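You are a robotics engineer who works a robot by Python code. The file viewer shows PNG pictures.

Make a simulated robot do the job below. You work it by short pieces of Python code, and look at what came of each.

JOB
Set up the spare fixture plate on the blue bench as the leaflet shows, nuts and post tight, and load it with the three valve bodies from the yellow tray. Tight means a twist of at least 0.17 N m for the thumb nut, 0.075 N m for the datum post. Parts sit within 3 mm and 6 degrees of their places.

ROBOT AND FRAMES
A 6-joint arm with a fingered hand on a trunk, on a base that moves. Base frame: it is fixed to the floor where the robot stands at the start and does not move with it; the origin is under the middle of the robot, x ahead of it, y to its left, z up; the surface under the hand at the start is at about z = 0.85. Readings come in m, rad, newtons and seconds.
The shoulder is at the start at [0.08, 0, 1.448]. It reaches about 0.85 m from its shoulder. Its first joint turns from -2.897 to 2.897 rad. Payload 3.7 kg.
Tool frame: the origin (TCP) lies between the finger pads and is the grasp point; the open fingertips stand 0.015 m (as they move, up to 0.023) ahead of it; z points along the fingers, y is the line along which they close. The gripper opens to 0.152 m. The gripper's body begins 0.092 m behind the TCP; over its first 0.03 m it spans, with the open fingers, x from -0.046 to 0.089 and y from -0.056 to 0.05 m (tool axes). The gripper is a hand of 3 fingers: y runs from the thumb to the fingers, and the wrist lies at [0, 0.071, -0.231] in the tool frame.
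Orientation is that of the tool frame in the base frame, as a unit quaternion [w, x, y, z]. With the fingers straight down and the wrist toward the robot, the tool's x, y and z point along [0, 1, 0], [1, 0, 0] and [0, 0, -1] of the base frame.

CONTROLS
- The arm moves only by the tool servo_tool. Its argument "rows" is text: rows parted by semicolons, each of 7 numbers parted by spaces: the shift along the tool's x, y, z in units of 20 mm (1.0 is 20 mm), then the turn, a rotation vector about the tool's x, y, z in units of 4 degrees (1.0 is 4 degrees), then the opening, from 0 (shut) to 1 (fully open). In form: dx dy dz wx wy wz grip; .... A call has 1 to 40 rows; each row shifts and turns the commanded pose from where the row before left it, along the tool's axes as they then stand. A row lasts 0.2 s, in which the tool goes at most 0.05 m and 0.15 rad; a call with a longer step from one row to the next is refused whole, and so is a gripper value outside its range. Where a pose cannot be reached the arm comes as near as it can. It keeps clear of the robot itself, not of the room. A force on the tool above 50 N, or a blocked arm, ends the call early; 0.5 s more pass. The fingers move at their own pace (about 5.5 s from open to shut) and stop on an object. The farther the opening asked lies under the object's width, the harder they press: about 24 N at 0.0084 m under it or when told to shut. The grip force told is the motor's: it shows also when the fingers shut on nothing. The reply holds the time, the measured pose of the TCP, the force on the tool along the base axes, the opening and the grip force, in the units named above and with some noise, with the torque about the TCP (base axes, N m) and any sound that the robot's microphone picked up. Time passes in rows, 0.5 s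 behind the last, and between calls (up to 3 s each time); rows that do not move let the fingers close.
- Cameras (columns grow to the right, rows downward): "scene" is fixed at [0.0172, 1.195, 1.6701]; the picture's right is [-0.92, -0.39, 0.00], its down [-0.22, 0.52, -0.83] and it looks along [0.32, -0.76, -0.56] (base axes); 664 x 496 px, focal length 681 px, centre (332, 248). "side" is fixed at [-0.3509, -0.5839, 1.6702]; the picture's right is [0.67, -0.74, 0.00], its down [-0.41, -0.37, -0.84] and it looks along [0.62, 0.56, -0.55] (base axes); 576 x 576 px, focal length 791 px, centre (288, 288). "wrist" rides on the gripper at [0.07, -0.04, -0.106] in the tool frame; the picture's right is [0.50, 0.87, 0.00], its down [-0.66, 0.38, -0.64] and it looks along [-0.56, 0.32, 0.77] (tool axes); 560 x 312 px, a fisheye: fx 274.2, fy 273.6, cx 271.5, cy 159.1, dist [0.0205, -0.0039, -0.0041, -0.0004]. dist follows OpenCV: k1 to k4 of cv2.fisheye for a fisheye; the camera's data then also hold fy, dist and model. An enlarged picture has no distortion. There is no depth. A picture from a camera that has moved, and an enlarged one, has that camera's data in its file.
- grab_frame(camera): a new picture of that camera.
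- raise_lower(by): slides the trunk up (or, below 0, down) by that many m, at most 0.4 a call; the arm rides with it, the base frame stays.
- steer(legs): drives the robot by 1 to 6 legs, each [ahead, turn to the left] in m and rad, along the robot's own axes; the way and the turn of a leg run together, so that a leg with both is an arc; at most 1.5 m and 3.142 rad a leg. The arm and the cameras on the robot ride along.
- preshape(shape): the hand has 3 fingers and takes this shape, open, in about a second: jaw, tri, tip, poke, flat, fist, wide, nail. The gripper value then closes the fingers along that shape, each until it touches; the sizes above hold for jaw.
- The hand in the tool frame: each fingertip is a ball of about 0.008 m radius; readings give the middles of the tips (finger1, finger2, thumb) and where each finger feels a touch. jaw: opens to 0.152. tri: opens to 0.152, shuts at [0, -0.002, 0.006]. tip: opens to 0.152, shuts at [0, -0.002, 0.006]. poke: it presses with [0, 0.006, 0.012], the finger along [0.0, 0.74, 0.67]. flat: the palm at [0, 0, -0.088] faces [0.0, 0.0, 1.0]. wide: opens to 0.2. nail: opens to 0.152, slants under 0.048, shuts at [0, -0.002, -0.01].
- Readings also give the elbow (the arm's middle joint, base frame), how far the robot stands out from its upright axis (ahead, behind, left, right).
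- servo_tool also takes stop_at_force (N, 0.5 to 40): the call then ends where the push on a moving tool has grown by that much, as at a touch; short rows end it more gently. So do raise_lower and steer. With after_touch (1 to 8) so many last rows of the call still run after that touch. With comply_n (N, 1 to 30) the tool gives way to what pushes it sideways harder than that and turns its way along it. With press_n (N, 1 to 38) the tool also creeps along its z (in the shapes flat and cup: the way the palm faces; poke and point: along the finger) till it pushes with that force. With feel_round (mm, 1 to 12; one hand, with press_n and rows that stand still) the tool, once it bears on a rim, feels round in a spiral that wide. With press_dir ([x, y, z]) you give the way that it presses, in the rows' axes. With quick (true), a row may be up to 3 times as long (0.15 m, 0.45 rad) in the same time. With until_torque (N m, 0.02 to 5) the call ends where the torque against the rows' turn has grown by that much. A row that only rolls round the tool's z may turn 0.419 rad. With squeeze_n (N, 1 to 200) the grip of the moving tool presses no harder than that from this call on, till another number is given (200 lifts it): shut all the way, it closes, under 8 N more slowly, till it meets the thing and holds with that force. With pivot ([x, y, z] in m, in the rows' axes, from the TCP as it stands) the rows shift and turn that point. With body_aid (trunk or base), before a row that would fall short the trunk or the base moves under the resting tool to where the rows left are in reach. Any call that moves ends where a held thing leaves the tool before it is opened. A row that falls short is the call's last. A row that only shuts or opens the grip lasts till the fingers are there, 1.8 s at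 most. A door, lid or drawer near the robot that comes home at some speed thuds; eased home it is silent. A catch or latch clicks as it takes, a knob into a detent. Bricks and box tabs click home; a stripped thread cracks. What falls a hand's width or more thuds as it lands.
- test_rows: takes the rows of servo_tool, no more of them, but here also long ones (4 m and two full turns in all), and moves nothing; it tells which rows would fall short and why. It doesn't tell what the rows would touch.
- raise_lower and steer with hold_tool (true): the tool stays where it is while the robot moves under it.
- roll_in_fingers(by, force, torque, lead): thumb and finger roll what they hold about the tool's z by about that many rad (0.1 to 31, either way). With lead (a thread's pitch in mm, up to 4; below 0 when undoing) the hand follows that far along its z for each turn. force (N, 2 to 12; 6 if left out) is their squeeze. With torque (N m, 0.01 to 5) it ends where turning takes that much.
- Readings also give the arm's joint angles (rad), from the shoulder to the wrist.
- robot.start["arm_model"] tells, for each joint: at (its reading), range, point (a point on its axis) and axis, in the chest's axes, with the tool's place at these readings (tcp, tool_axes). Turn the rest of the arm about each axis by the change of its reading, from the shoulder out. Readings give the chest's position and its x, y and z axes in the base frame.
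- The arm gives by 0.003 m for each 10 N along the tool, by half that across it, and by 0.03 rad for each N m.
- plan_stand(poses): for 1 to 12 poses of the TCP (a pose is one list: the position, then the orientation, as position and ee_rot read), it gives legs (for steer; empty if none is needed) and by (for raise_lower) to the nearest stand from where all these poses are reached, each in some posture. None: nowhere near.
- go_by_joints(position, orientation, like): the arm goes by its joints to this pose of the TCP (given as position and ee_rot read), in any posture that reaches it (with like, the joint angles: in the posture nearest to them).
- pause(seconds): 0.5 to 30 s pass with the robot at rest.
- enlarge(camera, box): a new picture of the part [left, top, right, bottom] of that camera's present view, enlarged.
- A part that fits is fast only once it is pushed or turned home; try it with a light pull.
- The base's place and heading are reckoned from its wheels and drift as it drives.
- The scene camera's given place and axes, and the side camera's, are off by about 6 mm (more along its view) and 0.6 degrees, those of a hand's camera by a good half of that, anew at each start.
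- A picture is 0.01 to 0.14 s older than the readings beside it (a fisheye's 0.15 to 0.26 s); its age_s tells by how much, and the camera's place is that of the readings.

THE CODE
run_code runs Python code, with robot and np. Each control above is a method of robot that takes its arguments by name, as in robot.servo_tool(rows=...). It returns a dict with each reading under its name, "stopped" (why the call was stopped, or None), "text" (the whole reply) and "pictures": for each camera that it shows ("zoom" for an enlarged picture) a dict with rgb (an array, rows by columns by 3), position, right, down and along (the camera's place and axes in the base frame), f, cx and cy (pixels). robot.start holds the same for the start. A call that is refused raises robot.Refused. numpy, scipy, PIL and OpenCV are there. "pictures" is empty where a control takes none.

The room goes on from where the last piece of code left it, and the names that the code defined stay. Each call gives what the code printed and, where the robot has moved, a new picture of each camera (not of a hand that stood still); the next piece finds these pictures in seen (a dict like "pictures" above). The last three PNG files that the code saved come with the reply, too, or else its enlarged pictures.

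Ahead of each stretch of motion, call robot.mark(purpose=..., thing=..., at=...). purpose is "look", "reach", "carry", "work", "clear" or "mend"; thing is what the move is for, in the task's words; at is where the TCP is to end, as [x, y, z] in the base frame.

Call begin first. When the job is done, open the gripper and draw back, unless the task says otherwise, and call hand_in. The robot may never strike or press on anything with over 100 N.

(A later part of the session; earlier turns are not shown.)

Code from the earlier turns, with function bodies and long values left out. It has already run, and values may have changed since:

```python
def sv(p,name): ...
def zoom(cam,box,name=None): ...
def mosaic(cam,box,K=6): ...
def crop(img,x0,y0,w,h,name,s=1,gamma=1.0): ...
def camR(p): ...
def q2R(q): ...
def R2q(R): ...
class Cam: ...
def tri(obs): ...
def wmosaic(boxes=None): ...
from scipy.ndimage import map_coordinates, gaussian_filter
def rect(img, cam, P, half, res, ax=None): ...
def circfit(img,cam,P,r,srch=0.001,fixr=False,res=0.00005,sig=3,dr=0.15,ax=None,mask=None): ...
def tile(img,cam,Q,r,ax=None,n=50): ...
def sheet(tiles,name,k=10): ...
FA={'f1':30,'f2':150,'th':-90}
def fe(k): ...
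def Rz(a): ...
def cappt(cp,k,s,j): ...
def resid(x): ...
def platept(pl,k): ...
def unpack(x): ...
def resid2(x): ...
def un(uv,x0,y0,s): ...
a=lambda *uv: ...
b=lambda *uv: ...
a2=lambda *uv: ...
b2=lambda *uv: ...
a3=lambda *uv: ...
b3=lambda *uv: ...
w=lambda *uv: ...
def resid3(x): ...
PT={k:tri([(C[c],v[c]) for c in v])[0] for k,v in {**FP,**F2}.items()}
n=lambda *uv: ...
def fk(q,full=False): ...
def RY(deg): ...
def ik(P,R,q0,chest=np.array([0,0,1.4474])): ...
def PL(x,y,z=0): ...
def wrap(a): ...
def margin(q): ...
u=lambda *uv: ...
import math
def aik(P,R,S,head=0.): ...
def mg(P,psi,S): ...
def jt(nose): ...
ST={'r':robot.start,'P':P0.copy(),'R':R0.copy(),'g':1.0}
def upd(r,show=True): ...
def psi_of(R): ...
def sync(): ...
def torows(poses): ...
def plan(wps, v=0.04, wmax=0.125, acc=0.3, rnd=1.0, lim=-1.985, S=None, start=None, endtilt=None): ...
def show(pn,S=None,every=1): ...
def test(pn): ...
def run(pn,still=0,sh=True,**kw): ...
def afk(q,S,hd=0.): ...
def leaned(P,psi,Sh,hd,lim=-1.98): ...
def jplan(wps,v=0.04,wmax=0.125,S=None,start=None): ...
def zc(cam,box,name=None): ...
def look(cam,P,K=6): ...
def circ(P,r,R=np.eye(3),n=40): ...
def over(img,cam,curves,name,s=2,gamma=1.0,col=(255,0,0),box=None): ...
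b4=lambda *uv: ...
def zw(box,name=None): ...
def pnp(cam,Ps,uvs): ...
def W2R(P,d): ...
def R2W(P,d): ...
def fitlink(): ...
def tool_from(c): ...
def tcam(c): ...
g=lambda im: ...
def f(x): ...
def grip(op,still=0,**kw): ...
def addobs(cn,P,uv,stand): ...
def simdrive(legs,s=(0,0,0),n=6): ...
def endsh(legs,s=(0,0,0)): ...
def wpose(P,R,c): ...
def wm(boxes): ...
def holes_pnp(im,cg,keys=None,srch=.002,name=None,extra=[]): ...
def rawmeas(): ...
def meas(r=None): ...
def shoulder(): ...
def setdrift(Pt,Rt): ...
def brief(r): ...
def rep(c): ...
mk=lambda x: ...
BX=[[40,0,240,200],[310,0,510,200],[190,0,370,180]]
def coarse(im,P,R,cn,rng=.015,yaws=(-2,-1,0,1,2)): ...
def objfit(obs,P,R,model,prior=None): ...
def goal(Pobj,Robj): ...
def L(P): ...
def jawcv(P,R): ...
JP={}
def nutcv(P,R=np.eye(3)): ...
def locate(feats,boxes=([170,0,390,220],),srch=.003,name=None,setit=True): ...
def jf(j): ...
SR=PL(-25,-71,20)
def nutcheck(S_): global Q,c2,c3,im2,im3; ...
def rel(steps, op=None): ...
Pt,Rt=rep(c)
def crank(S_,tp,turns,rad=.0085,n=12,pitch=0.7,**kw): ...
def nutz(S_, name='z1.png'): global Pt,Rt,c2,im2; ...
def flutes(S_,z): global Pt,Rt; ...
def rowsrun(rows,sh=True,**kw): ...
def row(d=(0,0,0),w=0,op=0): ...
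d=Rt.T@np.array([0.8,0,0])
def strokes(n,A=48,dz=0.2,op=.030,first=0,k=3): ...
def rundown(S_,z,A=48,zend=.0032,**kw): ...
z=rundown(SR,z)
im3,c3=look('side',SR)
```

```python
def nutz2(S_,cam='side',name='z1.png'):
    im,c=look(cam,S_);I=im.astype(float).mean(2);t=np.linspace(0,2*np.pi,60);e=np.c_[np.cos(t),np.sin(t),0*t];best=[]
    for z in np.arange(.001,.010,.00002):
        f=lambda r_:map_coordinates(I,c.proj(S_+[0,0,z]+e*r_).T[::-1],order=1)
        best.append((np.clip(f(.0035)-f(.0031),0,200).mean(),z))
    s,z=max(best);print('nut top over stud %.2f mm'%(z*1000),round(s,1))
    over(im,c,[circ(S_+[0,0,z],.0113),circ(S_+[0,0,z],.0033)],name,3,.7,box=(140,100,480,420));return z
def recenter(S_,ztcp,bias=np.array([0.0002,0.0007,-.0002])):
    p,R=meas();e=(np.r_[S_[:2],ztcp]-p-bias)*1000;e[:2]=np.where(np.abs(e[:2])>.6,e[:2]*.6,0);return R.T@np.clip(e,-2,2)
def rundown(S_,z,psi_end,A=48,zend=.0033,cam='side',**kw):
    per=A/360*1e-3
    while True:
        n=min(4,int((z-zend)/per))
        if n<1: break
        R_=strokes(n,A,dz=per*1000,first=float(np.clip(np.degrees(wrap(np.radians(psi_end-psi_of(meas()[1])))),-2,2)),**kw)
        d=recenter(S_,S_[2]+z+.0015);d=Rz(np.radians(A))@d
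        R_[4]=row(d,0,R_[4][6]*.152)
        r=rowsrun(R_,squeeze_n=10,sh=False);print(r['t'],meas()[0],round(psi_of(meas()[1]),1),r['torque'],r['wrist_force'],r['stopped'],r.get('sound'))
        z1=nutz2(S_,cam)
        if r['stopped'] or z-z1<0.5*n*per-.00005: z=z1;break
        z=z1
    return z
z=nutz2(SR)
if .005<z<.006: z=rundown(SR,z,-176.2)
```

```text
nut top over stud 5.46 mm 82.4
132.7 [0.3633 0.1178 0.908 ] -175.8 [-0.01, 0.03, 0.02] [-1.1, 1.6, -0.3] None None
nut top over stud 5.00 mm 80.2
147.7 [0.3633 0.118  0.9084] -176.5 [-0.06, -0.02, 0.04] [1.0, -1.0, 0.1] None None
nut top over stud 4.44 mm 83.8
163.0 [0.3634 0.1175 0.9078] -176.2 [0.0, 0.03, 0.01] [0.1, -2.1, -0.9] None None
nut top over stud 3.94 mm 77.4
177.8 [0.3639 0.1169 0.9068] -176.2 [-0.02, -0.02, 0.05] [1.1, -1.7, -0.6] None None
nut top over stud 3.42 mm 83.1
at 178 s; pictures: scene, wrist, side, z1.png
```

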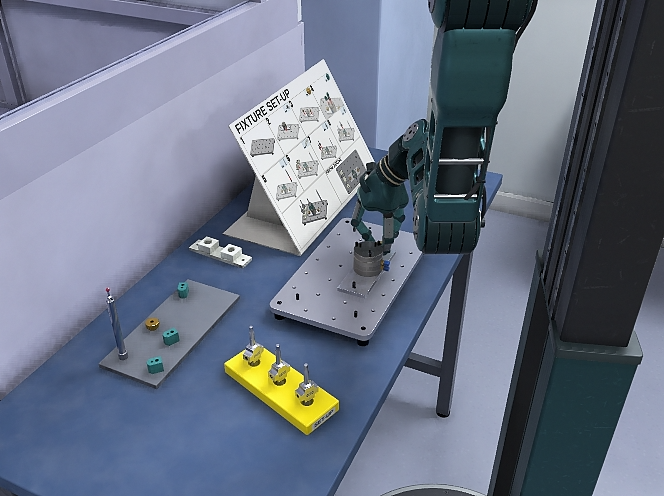

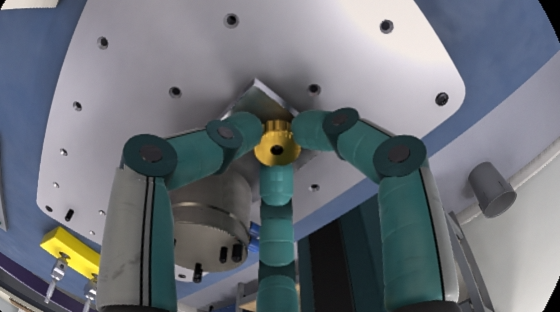

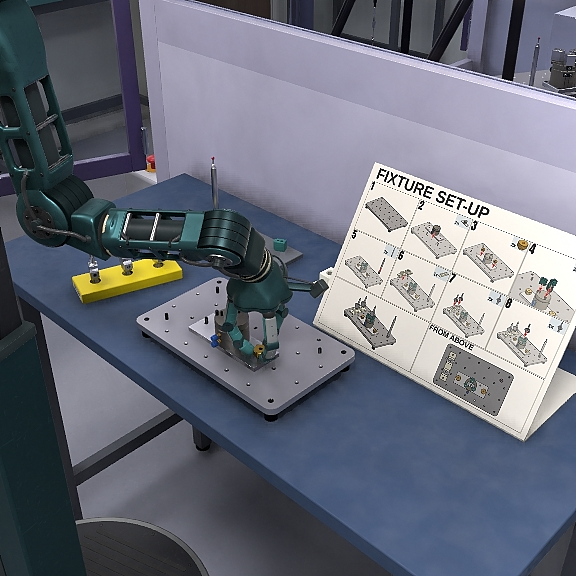

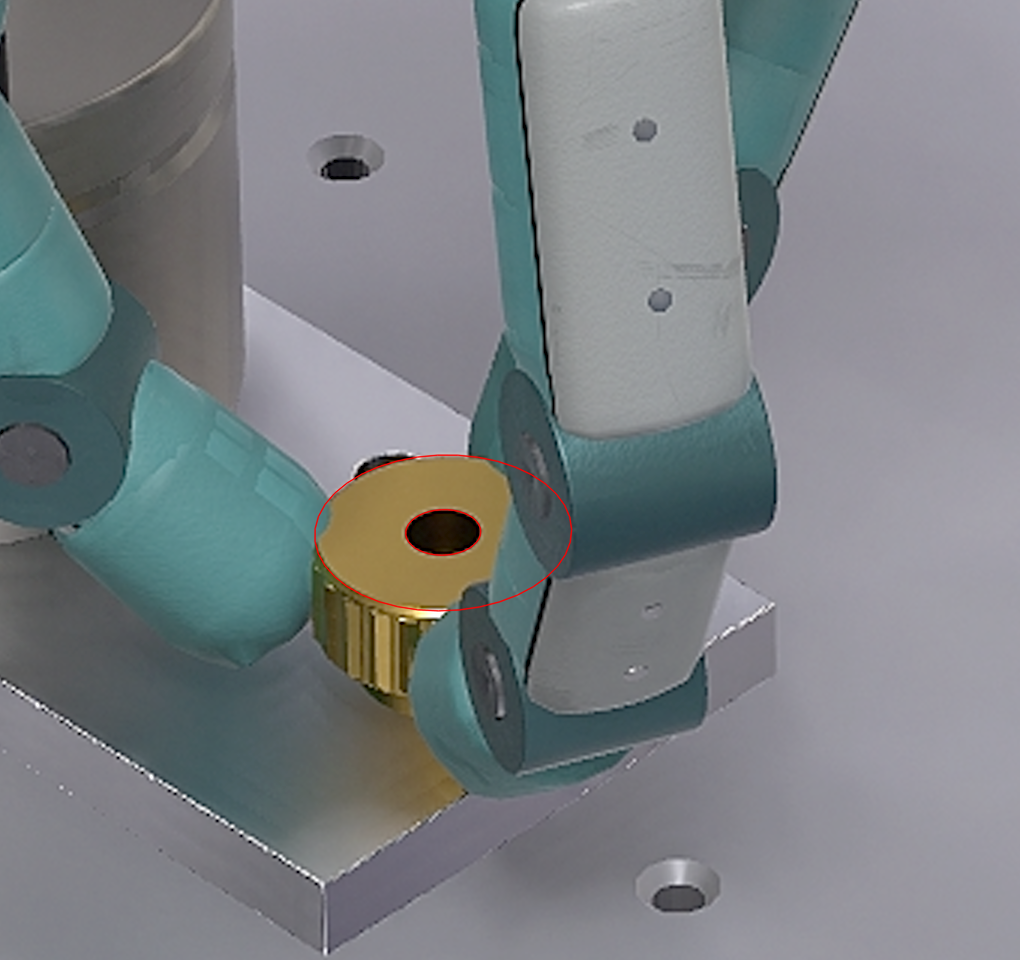

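```python
def tighten(S_,A=48,tq=.22,sq=14,nmax=6,cam='side',op=.030,k=8,zf=nutz2):
    for i in range(nmax):
        rowsrun([row(op=op)]+[row(w=-A/3,op=op)]*3,sh=False)
        r=rowsrun([row()]+[row(w=A/k)]*k+[row()],squeeze_n=sq,until_torque=tq)
        z=zf(S_,cam)
        if r['stopped'] or r['torque'][2]>tq*.65: break
    return r
r=tighten(SR,nmax=5)
```

```text
pos [0.3636 0.1169 0.9078] psi -175.92 tilt [0.32 0.01] | t: 183.0 | wrist_force: [0.5, -1.4, -0.2] | torque: [0.0, -0.02, 0.05] | grip_width: 0.0183 | grip_force: 9.5 | fingertips: [[0.0152, 0.0092, 0.0054], [-0.0153, 0.0091, 0.0062], [0.0002, -0.0172, 0.006]] | touch: [[0.0098, 0.0055, 0.0059], [-0.0108, 0.0054, 0.0062], [-0.001, -0.012, 0.006]] | joint angles: [1.435, 0.012, 0.0, 1.691, 0.665, -1.466, 1.904] | joints allow a turn about the tool's z of: [0.873, -0.873] | trunk 1.4786
nut top over stud 3.30 mm 77.3
pos [0.3637 0.1183 0.9086] psi -176.01 tilt [ 0.01 -0.16] | t: 188.4 | wrist_force: [0.1, 0.2, 0.4] | torque: [-0.01, -0.04, 0.01] | grip_width: 0.0202 | grip_force: 10.1 | fingertips: [[0.0146, 0.009, 0.0065], [-0.0142, 0.008, 0.004], [0.0004, -0.0179, 0.006]] | touch: [[0.011, 0.0054, 0.0064], [-0.0088, 0.0057, 0.0055], [0.0009, -0.0118, 0.0055]] | joint angles: [1.429, 0.012, 0.0, 1.693, 0.658, -1.466, 1.911] | joints allow a turn about the tool's z of: [0.873, -0.873] | trunk 1.4786
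nut top over stud 3.12 mm 81.5
pos [0.3638 0.1168 0.9062] psi -176.01 tilt [0.31 0.34] | t: 193.4 | wrist_force: [0.5, 1.5, -0.9] | torque: [-0.05, 0.0, 0.03] | grip_width: 0.0202 | grip_force: 9.7 | fingertips: [[0.0146, 0.0093, 0.0057], [-0.0152, 0.0094, 0.0051], [-0.0001, -0.0167, 0.0055]] | touch: [[0.0103, 0.0068, 0.0061], [-0.0094, 0.0064, 0.0049], [-0.0001, -0.0111, 0.0064]] | joint angles: [1.435, 0.019, 0.0, 1.679, 0.665, -1.468, 1.909] | joints allow a turn about the tool's z of: [0.873, -0.873] | trunk 1.4786
nut top over stud 3.04 mm 82.2
pos [0.3629 0.1175 0.907 ] psi -175.76 tilt [-0.01  0.32] | t: 198.7 | wrist_force: [0.7, 0.1, -0.4] | torque: [0.0, -0.03, 0.04] | grip_width: 0.02 | grip_force: 14.2 | fingertips: [[0.0152, 0.0081, 0.0056], [-0.015, 0.0092, 0.0042], [0.0, -0.016, 0.0065]] | touch: [[0.0097, 0.0056, 0.0058], [-0.0111, 0.0068, 0.0046], [-0.0009, -0.0118, 0.0057]] | joint angles: [1.431, 0.019, 0.0, 1.682, 0.66, -1.47, 1.909] | joints allow a turn about the tool's z of: [0.873, -0.873] | trunk 1.4786
nut top over stud 2.90 mm 77.7
pos [0.3629 0.1171 0.9061] psi -175.92 tilt [0.15 0.33] | t: 203.9 | wrist_force: [-1.2, -0.1, 0.6] | torque: [0.01, 0.01, 0.13] | grip_width: 0.0184 | grip_force: 13.8 | fingertips: [[0.0136, 0.0082, 0.0063], [-0.0136, 0.0083, 0.0065], [-0.0001, -0.0177, 0.0057]] | touch: [[0.0105, 0.0057, 0.006], [-0.0102, 0.0051, 0.006], [-0.0011, -0.0122, 0.0057]] | joint angles: [1.435, 0.017, 0.0, 1.684, 0.661, -1.468, 1.909] | joints allow a turn about the tool's z of: [0.873, -0.873] | trunk 1.4785
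nut top over stud 2.76 mm 84.2
at 204 s; pictures: scene, wrist, side, z1.png
```

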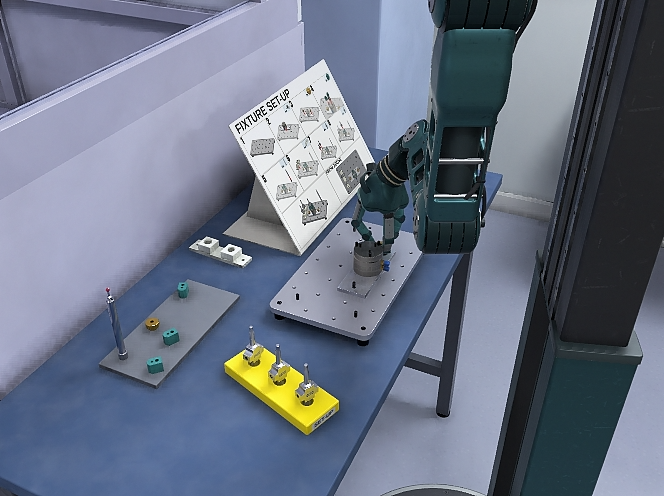

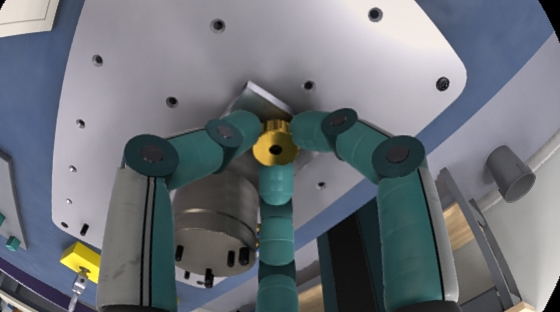

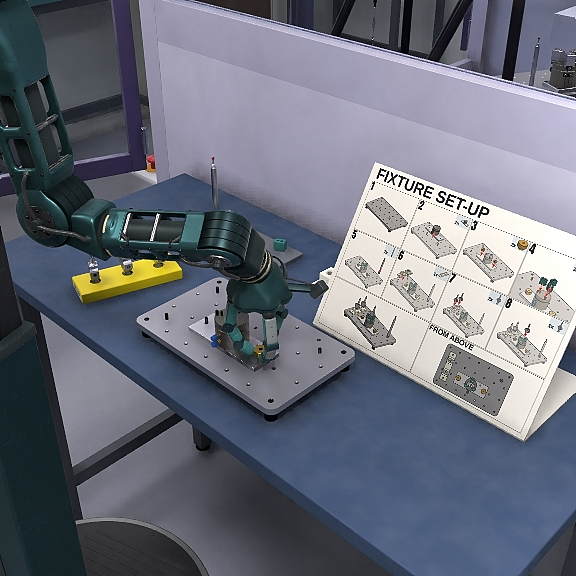

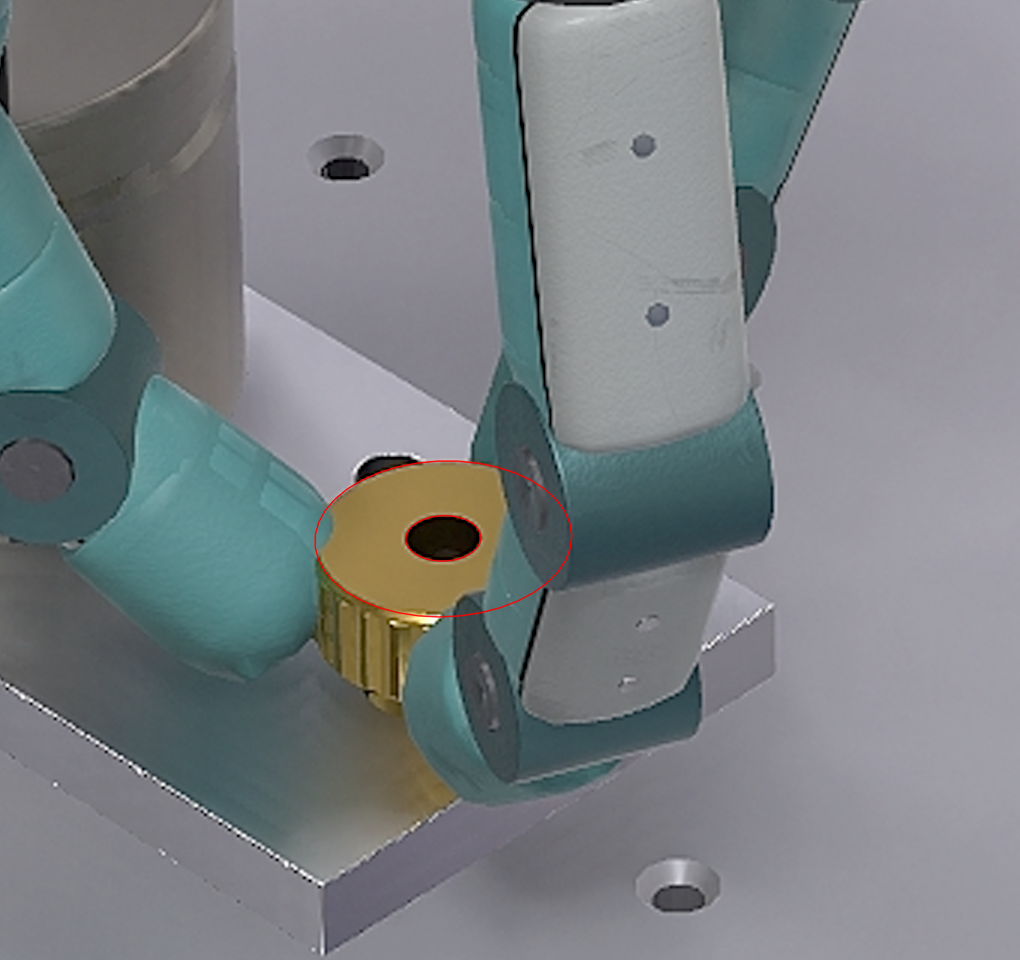

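```python
rowsrun([row(op=.03)]+[row(w=-16,op=.03)]*3+[row((0,0,-.4),0,.03)],sh=False)
r=rowsrun([row()]+[row(w=3)]*16+[row()],squeeze_n=20,until_torque=.23,sh='full');print(brief(r))
z=nutz2(SR)
```

```text
t: 213.7
position: [0.3708, 0.107, 0.9082]
ee_rot: [-0.002, 0.774, -0.633, -0.003]
wrist_force: [-0.8, 0.2, 0.3]
torque: [0.04, -0.01, 0.16]
grip_width: 0.0191
grip_force: 19.4
shape: tip
fingertips: [[0.013, 0.0082, 0.0045], [-0.0154, 0.0091, 0.0069], [-0.0004, -0.0172, 0.0057]]
touch: [[0.0078, 0.0048, 0.0042], [-0.0109, 0.0047, 0.0054], [-0.0013, -0.0131, 0.0054]]
joint angles: [1.442, 0.049, 0.0, 1.649, 0.682, -1.552, 1.799]
elbow: [0.2028, 0.3364, 1.1392]
joints allow a turn about the tool's z of: [1.047, -0.698]
trunk travel left (down, up): [-0.839, 0.001]
robot x, y, heading: [0.1035, 0.3671, 0.256]
stands out: [0.268, 0.268, 0.304, 0.414]
chest position: [0.1053, 0.3646, 1.4786]
chest axes: [[0.9669, 0.2552, 0.0], [-0.2552, 0.9669, 0.0001], [0.0, -0.0001, 1.0]]
stopped in row 16: the torque grew by the amount asked; the commanded pose is now the measured one
pos [0.3629 0.1161 0.9082] psi -168.45 tilt [-0.12  0.39] | t: 213.7 | wrist_force: [-0.8, 0.2, 0.3] | torque: [0.04, -0.01, 0.16] | grip_width: 0.0191 | grip_force: 19.4 | fingertips: [[0.013, 0.0082, 0.0045], [-0.0154, 0.0091, 0.0069], [-0.0004, -0.0172, 0.0057]] | touch: [[0.0078, 0.0048, 0.0042], [-0.0109, 0.0047, 0.0054], [-0.0013, -0.0131, 0.0054]] | joint angles: [1.442, 0.049, 0.0, 1.649, 0.682, -1.552, 1.799] | joints allow a turn about the tool's z of: [1.047, -0.698] | stopped in row 16: the torque grew by the amount asked; the commanded pose is now the measured one | trunk 1.4786
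nut top over stud 2.74 mm 82.2
at 214 s; pictures: scene, wrist, side, z1.png
```

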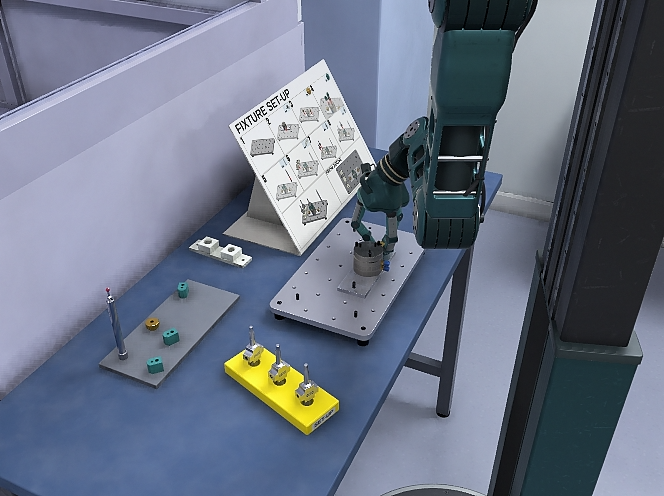

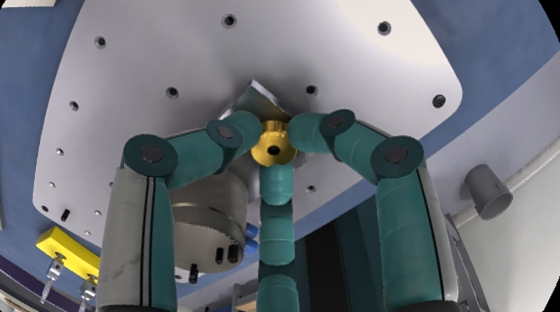

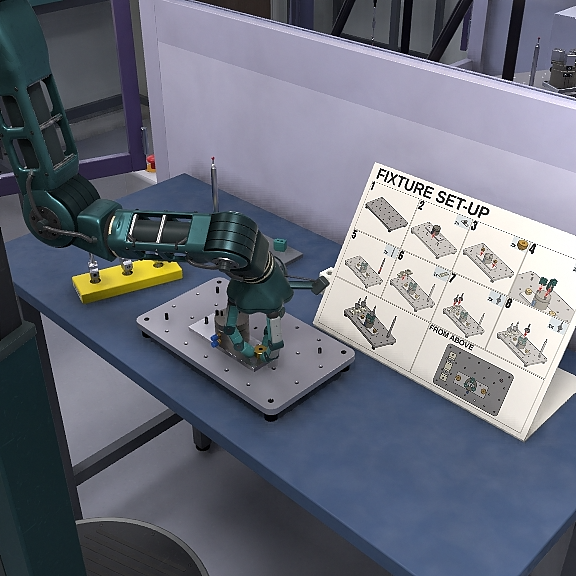

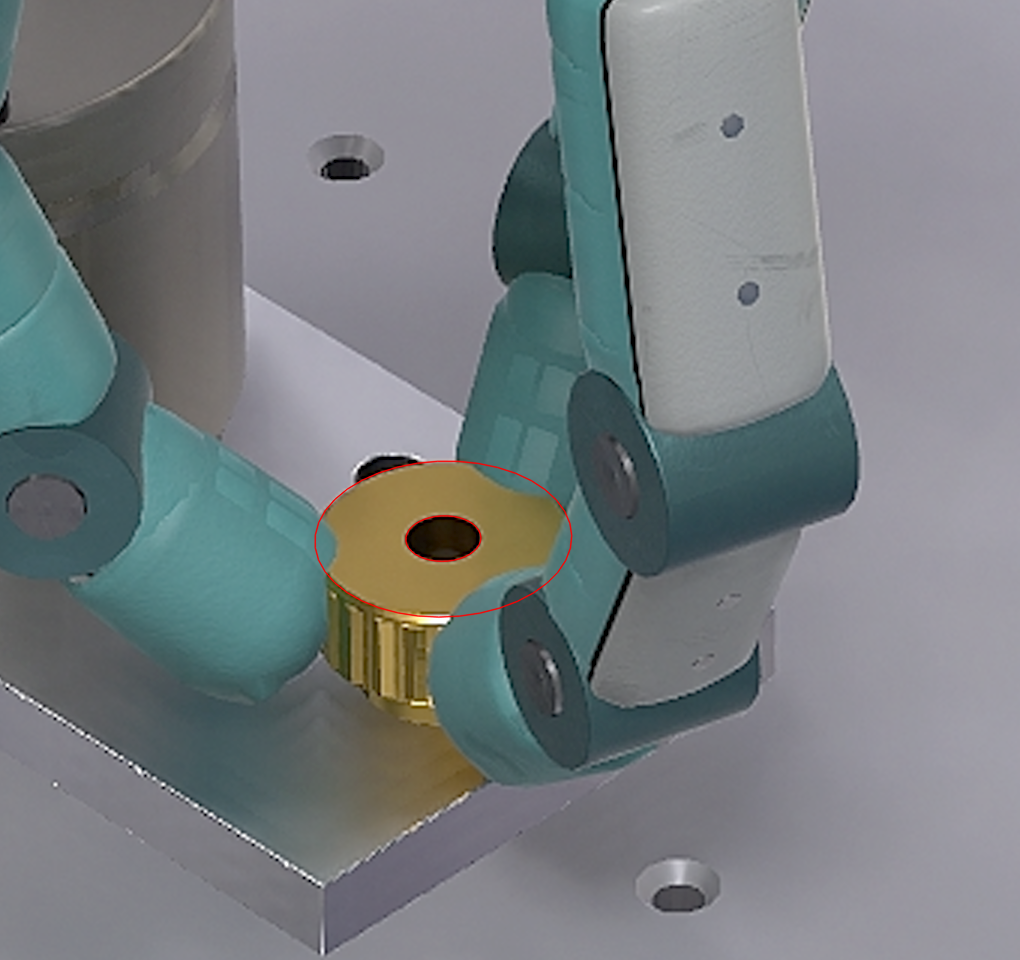

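```python
r=rowsrun([row(w=2.4)]*3+[row()],until_torque=.2)
for i in range(2): r=upd(robot.pause(seconds=0.5),False);print(r['torque'],r.get('mean force'),[k for k in r if 'mean' in k or 'sound' in k])
z=nutz2(SR)
```

```text
pos [0.3624 0.116  0.9084] psi -175.27 tilt [-0.17  0.16] | t: 215.4 | wrist_force: [-2.6, -1.8, -1.2] | torque: [0.02, 0.0, 0.28] | grip_width: 0.0194 | grip_force: 20.6 | fingertips: [[0.013, 0.0082, 0.0045], [-0.0154, 0.0091, 0.0069], [-0.0002, -0.0183, 0.0067]] | touch: [[0.0078, 0.0051, 0.0054], [-0.0122, 0.0049, 0.0062], [0.0007, -0.0118, 0.0059]] | joint angles: [1.433, 0.023, 0.0, 1.681, 0.658, -1.477, 1.902] | joints allow a turn about the tool's z of: [0.873, -0.873] | trunk 1.4792
[0.01, 0.02, 0.29] [-2.21, -1.06, -0.57] ['mean force']
[-0.02, 0.02, 0.29] [-2.26, -1.4, -0.41] ['mean force']
nut top over stud 2.74 mm 84.5
at 216 s; pictures: scene, wrist, side, z1.png
```

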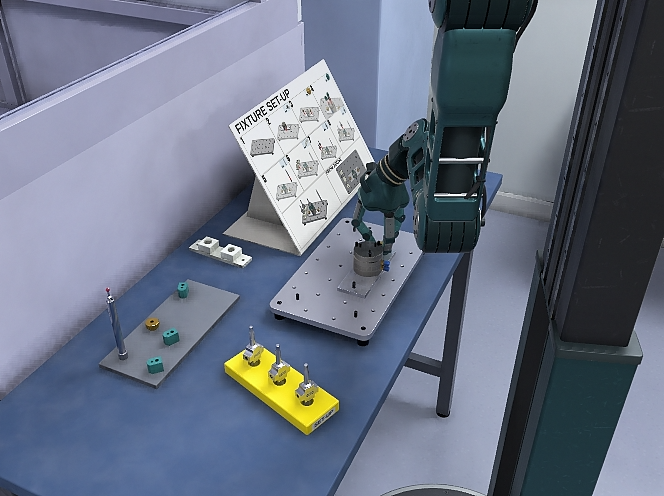

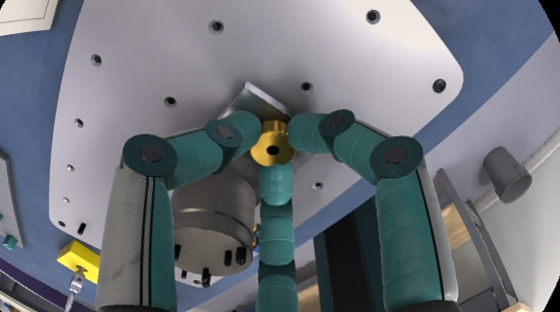

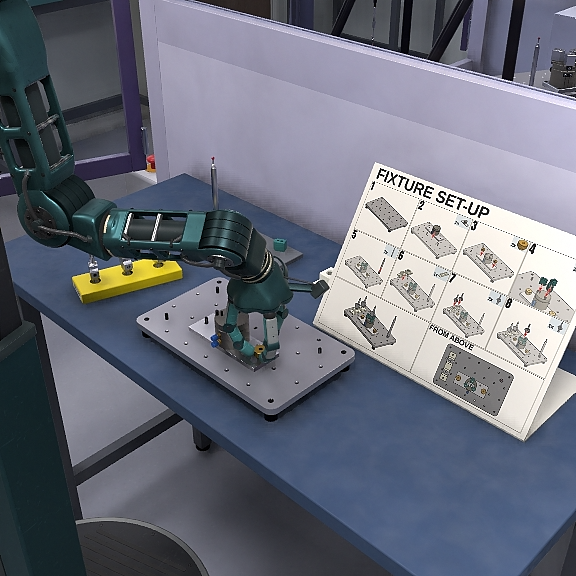

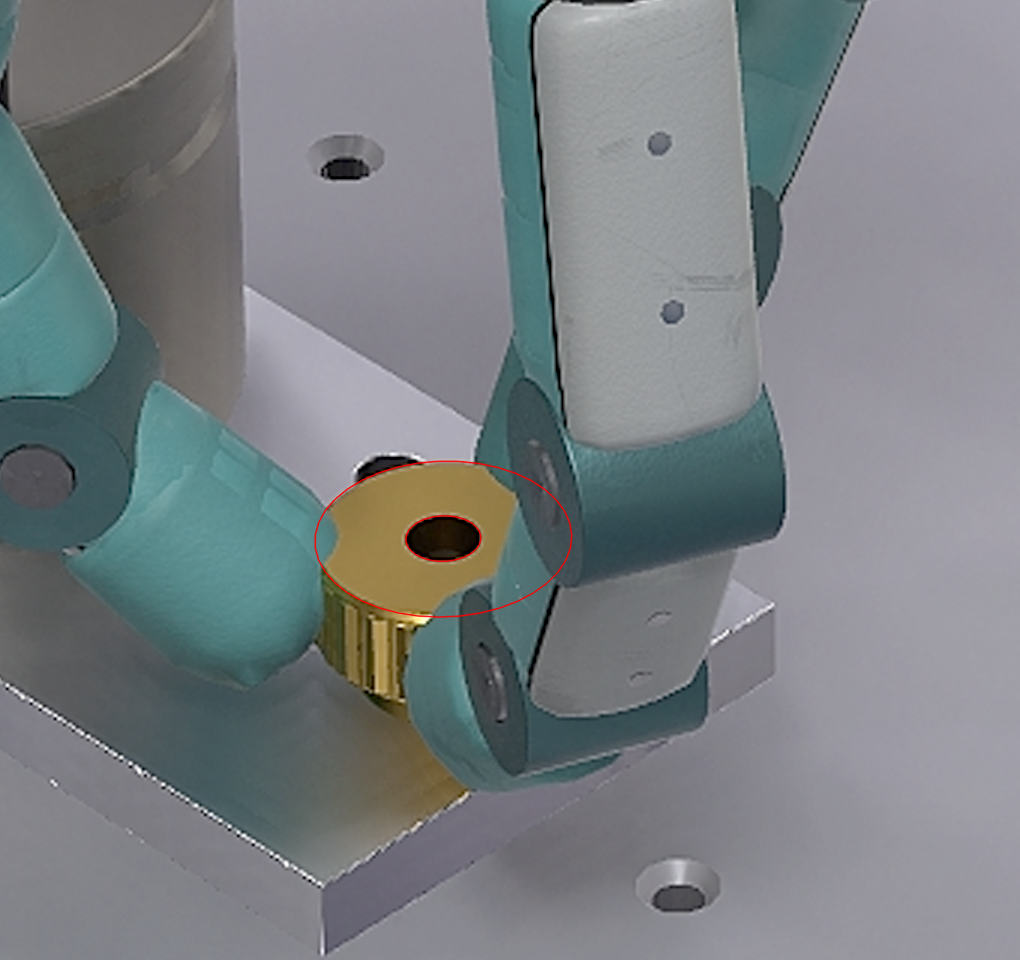

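```python
im,cn=wm(BX);c=holes_pnp(im,wpose(*meas(),cn));Pt,Rt=rep(c)
CHC=PL(-25.45,-5,0)
for k in FA: print(k,'lateral gap to chuck',abs((CHC-Pt)@(Rt@fe(k)[1]))*1000-28)
def mq(P,psi,S,hd):
    r=aik(np.array(P),RY(psi),S,hd)
    if r is None: return -1
    q,d=r;return min(q[5]+2.007,(3.0-abs(q[6])),q[3]-0.42,2.566-q[3])
Sh,hd=shoulder()
T={'nut2':[([.67,.463,.876],-155,.04),(PL(-25,61,25),-188,.02),(PL(-25,61,25),-237,.005)],
'j1':[([.673,.359,.88],-126.6,.04),(jt(57.6),-182.4,.03)],'j3':[([.603,.548,.88],-76,.04),(jt(177.6),57.6,.03)],'j2':[([.62,.479,.88],182,.04),(jt(-62.4),57.6,.03)],
'post':[([.674,.545,.965],150,.05),(PL(55,-125,105),100,.03),(PL(55,-125,105),30,.0)],'nest':[([.655,.211,.874],114.2,.04)]}
for f_ in (.08,.09,.1,.11,.12):
    S=Sh+f_*np.array([math.cos(hd),math.sin(hd),0])
    print(f_,S,np.round([min(mq(np.array(P)+[0,0,dz],psi,S,hd) for dz in (0,hv)) for k in T for P,psi,hv in T[k]],2),np.round(aik(PL(-25,61,25),RY(-237),S,hd)[0],2),np.round(aik(PL(-25,61,25),RY(-188),S,hd)[0],2))
```

```text
holes 7 of 7 rms 0.10
TRUE [0.3622 0.1167 0.9069] psi -175.37 tilt [-0.27  0.11] true-read [-0.2   0.78 -1.5 ] -0.10 true-cmd [-0.2   0.78 -1.5 ] -0.10
f1 lateral gap to chuck -2.353102061228306
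f2 lateral gap to chuck 13.235361388048766
th lateral gap to chuck 38.88225932682046
0.08 [0.2498 0.4128 1.4793] [ 0.3   0.43 -0.04  0.59  0.24  0.3   0.25  0.06  0.28  0.46  0.2   0.1   0.71] [ 1.17 -0.5   0.    2.11 -0.07 -0.91 -3.03] [ 1.52 -0.41  0.    2.06  0.64 -1.35  1.97]
0.09 [0.2595 0.4154 1.4793] [ 0.3   0.43 -0.12  0.58  0.21  0.29  0.27  0.05  0.31  0.44  0.17  0.11  0.74] [ 1.24 -0.51  0.    2.11 -0.01 -0.91 -3.12] [ 1.58 -0.41  0.    2.06  0.65 -1.39  1.92]
0.1 [0.2692 0.4179 1.4793] [ 0.3   0.43 -0.06  0.56  0.19  0.28  0.3   0.05  0.34  0.43  0.15  0.12  0.71] [ 1.32 -0.52  0.    2.12  0.05 -0.9   3.06] [ 1.64 -0.41  0.    2.06  0.66 -1.43  1.87]
0.11 [0.2788 0.4205 1.4793] [0.31 0.44 0.04 0.54 0.17 0.27 0.32 0.05 0.33 0.41 0.12 0.13 0.69] [ 1.4  -0.52  0.    2.12  0.12 -0.91  2.96] [ 1.71 -0.4   0.    2.05  0.67 -1.46  1.83]
0.12 [0.2885 0.4231 1.4793] [0.31 0.44 0.14 0.52 0.14 0.27 0.34 0.05 0.32 0.4  0.1  0.14 0.67] [ 1.48 -0.53  0.    2.12  0.18 -0.92  2.86] [ 1.77 -0.4   0.    2.05  0.68 -1.5   1.78]
at 216 s; pictures: 278_zoom.png, 279_zoom.png, 280_zoom.png
```

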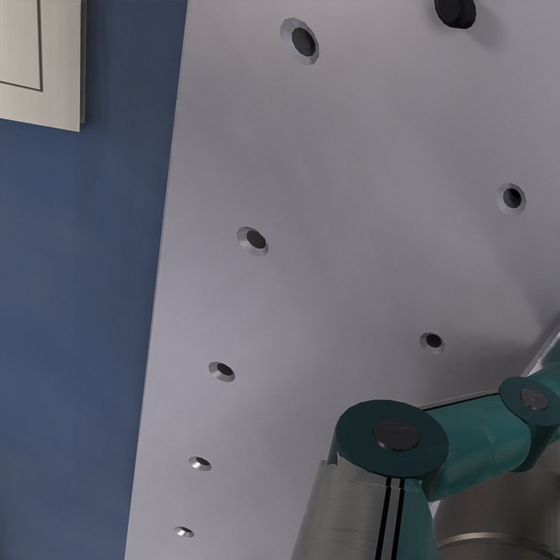

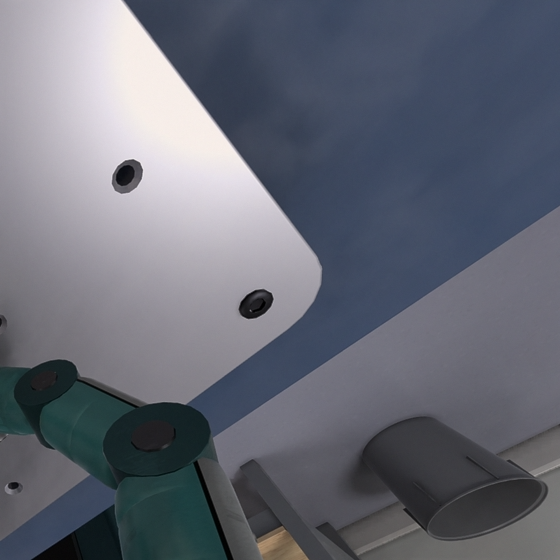

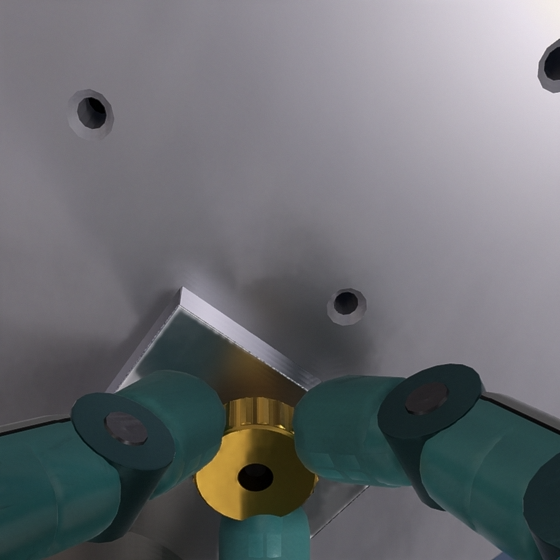

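```python
ST['P'],ST['R'],ST['psi']=Pt,Rt,psi_of(Rt)
robot.mark(purpose='clear',thing='thumb nut',at=L([.375,.118,.965]))
pn=plan([(ST['P']+[0,0,.025],None,.036,.012),([.375,.118,.965],-172,.036,.02)],start=(ST['P'],ST['R'],.036/.152))
pn['poses']=[(ST['P'],ST['R'],.036/.152)]+pn['poses']
r=run(pn)
N2=PT['nut2'].copy()
robot.mark(purpose='reach',thing='thumb nut',at=L([*N2[:2],.877]))
r=upd(robot.steer(legs=[[0.115,0.0]]));sync()
im,cn=wm(BX);c=holes_pnp(im,coarse(im,*meas(),cn,rng=.006,yaws=(-.5,0,.5)));Pt,Rt=rep(c)
print(shoulder())
```

```text
pos [0.3755 0.1193 0.9667] psi -172.68 tilt [ 0.01 -0.16] | t: 219.1 | wrist_force: [0.4, -1.1, 0.2] | torque: [0.0, 0.0, 0.0] | grip_width: 0.0374 | grip_force: 0.2 | fingertips: [[0.0228, 0.0128, 0.0055], [-0.0229, 0.0127, 0.0059], [-0.0011, -0.0253, 0.0067]] | joint angles: [1.396, 0.056, 0.0, 1.866, 0.661, -1.649, 2.023] | joints allow a turn about the tool's z of: [0.873, -0.524] | trunk 1.4786
pos [0.4827 0.1467 0.9673] psi -172.60 tilt [0.4  0.11] | t: 220.5 | wrist_force: [-0.5, -0.4, 0.6] | torque: [0.02, -0.04, 0.01] | grip_width: 0.0374 | grip_force: 0.1 | fingertips: [[0.0228, 0.0128, 0.0055], [-0.0229, 0.0127, 0.0059], [-0.0011, -0.0253, 0.0067]] | joint angles: [1.401, 0.056, 0.0, 1.862, 0.667, -1.651, 2.019] | trunk 1.4788
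coarse 4.647764 (np.float64(0.006), np.float64(0.003000000000000001), 0)
holes 8 of 10 rms 0.96
TRUE [0.4897 0.1522 0.9669] psi -171.88 tilt [ 1.09 -0.69] true-read [ 6.93  5.49 -0.39] 0.72 true-cmd [ 6.93  5.49 -0.39] 0.72
(array([0.2789, 0.4202, 1.4791]), np.float64(0.2598886767618143))
at 220 s; pictures: scene, wrist, side, 283_zoom.png, 284_zoom.png, 285_zoom.png
```

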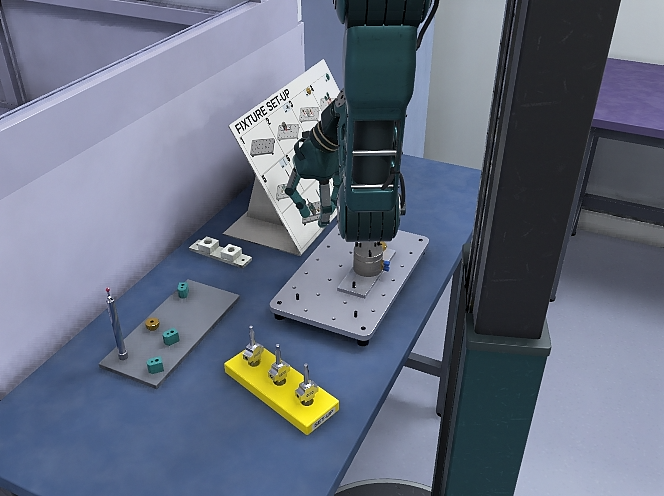

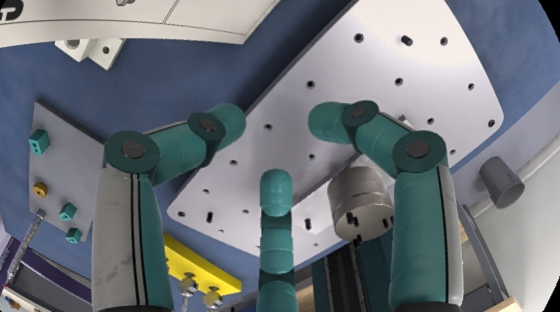

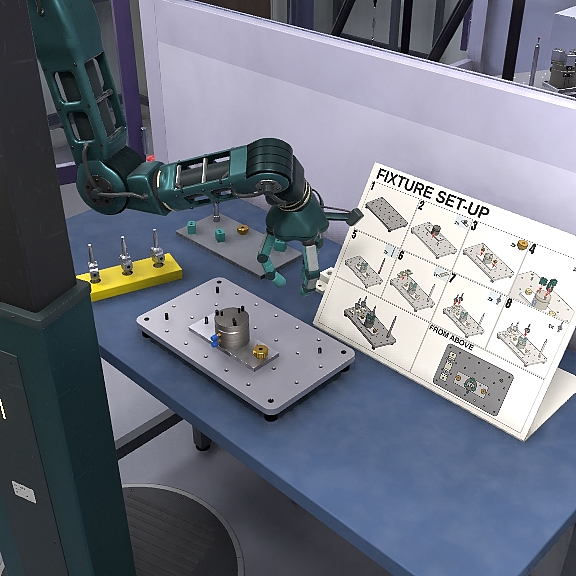

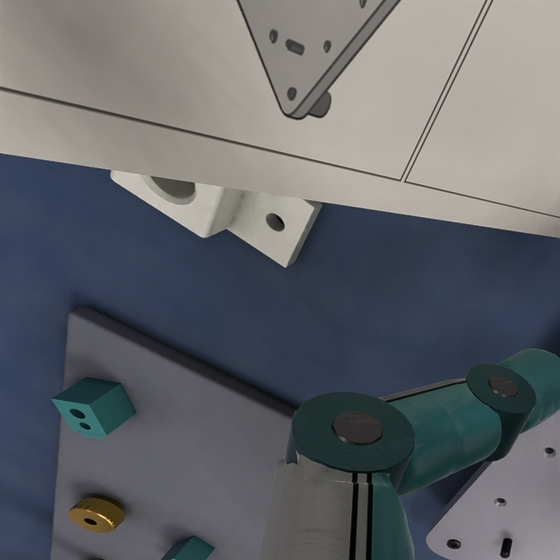

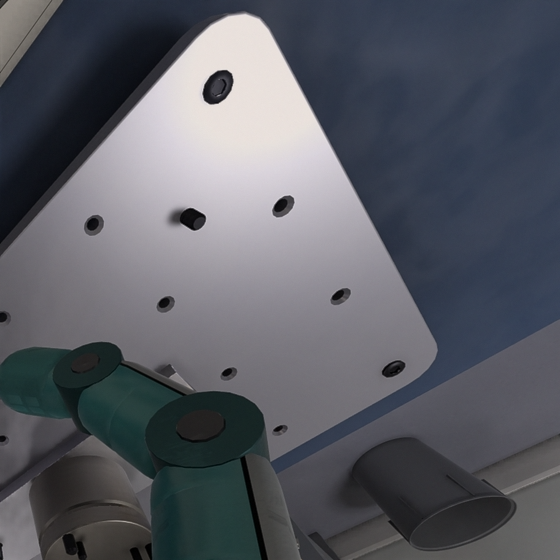

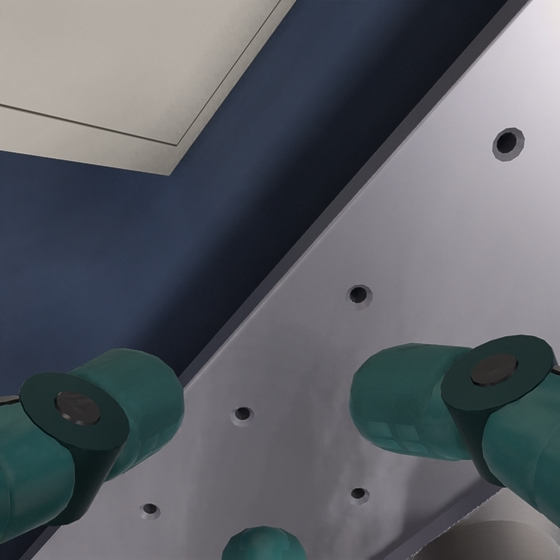

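```python
ST['dr']=(ST['dr'][0],ST['dr'][1]+[.004,.002,0]);sync()
pn=plan([([.53,.30,.96],-171,.034),([*N2[:2],.925],-166.5,.032),([*N2[:2],.903],-166.5,.032,.012)]);show(pn,every=1);test(pn)
```

```text
0 [0.4882 0.154  0.967 ] psi -173 tilt 0.0 g 0.036 w 0.00 (array([ 1.38,  0.05,  0.  ,  1.88,  0.67, -1.64,  2.04]), 0.31)
1 [0.497  0.1846 0.9656] psi -172 tilt 0.0 g 0.036 w 0.01 (array([ 1.31, -0.02,  0.  ,  1.95,  0.64, -1.61,  2.09]), 0.29)
2 [0.5073 0.2205 0.9638] psi -172 tilt 0.0 g 0.035 w 0.01 (array([ 1.2 , -0.09,  0.  ,  2.02,  0.61, -1.55,  2.16]), 0.26)
3 [0.5175 0.2564 0.9621] psi -171 tilt 0.0 g 0.035 w 0.01 (array([ 1.08, -0.15,  0.  ,  2.07,  0.56, -1.49,  2.25]), 0.24)
4 [0.5287 0.2918 0.9601] psi -171 tilt 0.0 g 0.034 w 0.01 (array([ 0.94, -0.2 ,  0.  ,  2.1 ,  0.5 , -1.41,  2.36]), 0.23)
5 [0.5489 0.322  0.9553] psi -170 tilt 0.0 g 0.034 w 0.01 (array([ 0.78, -0.2 ,  0.  ,  2.09,  0.43, -1.33,  2.47]), 0.23)
6 [0.5729 0.35   0.9493] psi -170 tilt 0.0 g 0.033 w 0.01 (array([ 0.63, -0.17,  0.  ,  2.04,  0.36, -1.27,  2.59]), 0.24)
7 [0.597  0.378  0.9433] psi -169 tilt 0.0 g 0.033 w 0.01 (array([ 0.49, -0.13,  0.  ,  1.98,  0.29, -1.21,  2.7 ]), 0.25)
8 [0.621  0.406  0.9372] psi -168 tilt 0.0 g 0.033 w 0.01 (array([ 0.37, -0.08,  0.  ,  1.9 ,  0.22, -1.16,  2.8 ]), 0.27)
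9 [0.6451 0.4339 0.9312] psi -167 tilt 0.0 g 0.032 w 0.01 (array([ 0.27, -0.01,  0.  ,  1.81,  0.17, -1.12,  2.89]), 0.29)
10 [0.666  0.4583 0.9246] psi -167 tilt 0.0 g 0.032 w 0.01 (array([ 0.2 ,  0.05,  0.  ,  1.71,  0.12, -1.07,  2.95]), 0.31)
11 [0.6701 0.463  0.9142] psi -166 tilt 0.0 g 0.032 w 0.00 (array([ 0.18,  0.06,  0.  ,  1.66,  0.12, -1.03,  2.96]), 0.32)
12 [0.6701 0.463  0.9047] psi -166 tilt 0.0 g 0.032 w 0.00 (array([ 0.18,  0.06,  0.  ,  1.62,  0.12, -1.  ,  2.95]), 0.32)
13 [0.6701 0.463  0.903 ] psi -166 tilt 0.0 g 0.032 w 0.00 (array([ 0.18,  0.06,  0.  ,  1.62,  0.12, -0.99,  2.95]), 0.32)
every row is in reach
fingertips at the last pose, as now bent (base frame): [[0.67, 0.427, 0.895], [0.659, 0.472, 0.894], [0.703, 0.458, 0.894]]
at 220 s; pictures: scene, wrist, side
```

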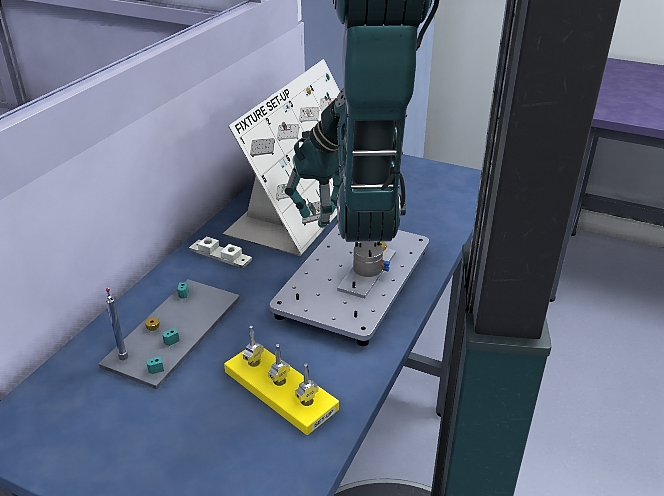

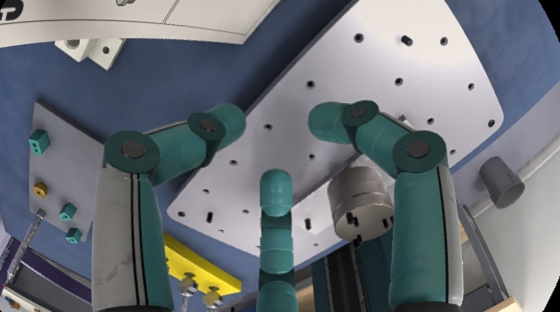

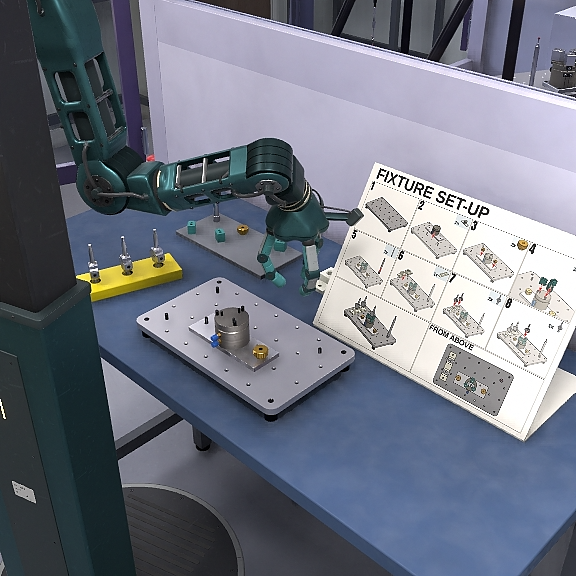

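```python
r=run(pn,still=2)
Pt,Rt=locate([(N2,.0033)]+jf('1'),boxes=([190,30,370,210],[330,0,500,170]),srch=.005,name='z1.png',setit=False)
im2,c2=zw([150,30,410,290]);c2=wpose(Pt,Rt,c2)
over(im2,c2,nutcv(N2)+jawcv(*JP['1'])+jawcv(*JP['2'])+jawcv(*JP['3']),'z2.png',2,.7)
```

```text
pos [0.6727 0.4643 0.9007] psi -166.66 tilt [-0.14 -0.18] | t: 223.7 | wrist_force: [1.0, -0.8, 1.0] | mean force: [0.2, 0.12, -0.08] | torque: [0.02, -0.03, 0.01] | grip_width: 0.032 | grip_force: 0.1 | fingertips: [[0.021, 0.0119, 0.0055], [-0.0205, 0.0125, 0.0059], [0.0001, -0.0244, 0.0057]] | joint angles: [0.185, 0.052, 0.0, 1.621, 0.119, -0.988, 2.953] | joints allow a turn about the tool's z of: [0.0, -2.094] | trunk 1.4787
3 feats res [ 0.  -0.2  0.2 -0.2 -0.2  0.4 -2.  -0.8 -0.2 -0.2  0.  -0.3]
TRUE [0.6697 0.4631 0.9006] psi -166.70 tilt [-0.14 -0.2 ] true-read [-3.02 -1.19 -0.15] -0.04 true-cmd [-0.33  0.14 -2.45] -0.20
at 224 s; pictures: scene, wrist, side, z1.png, z2.png
```

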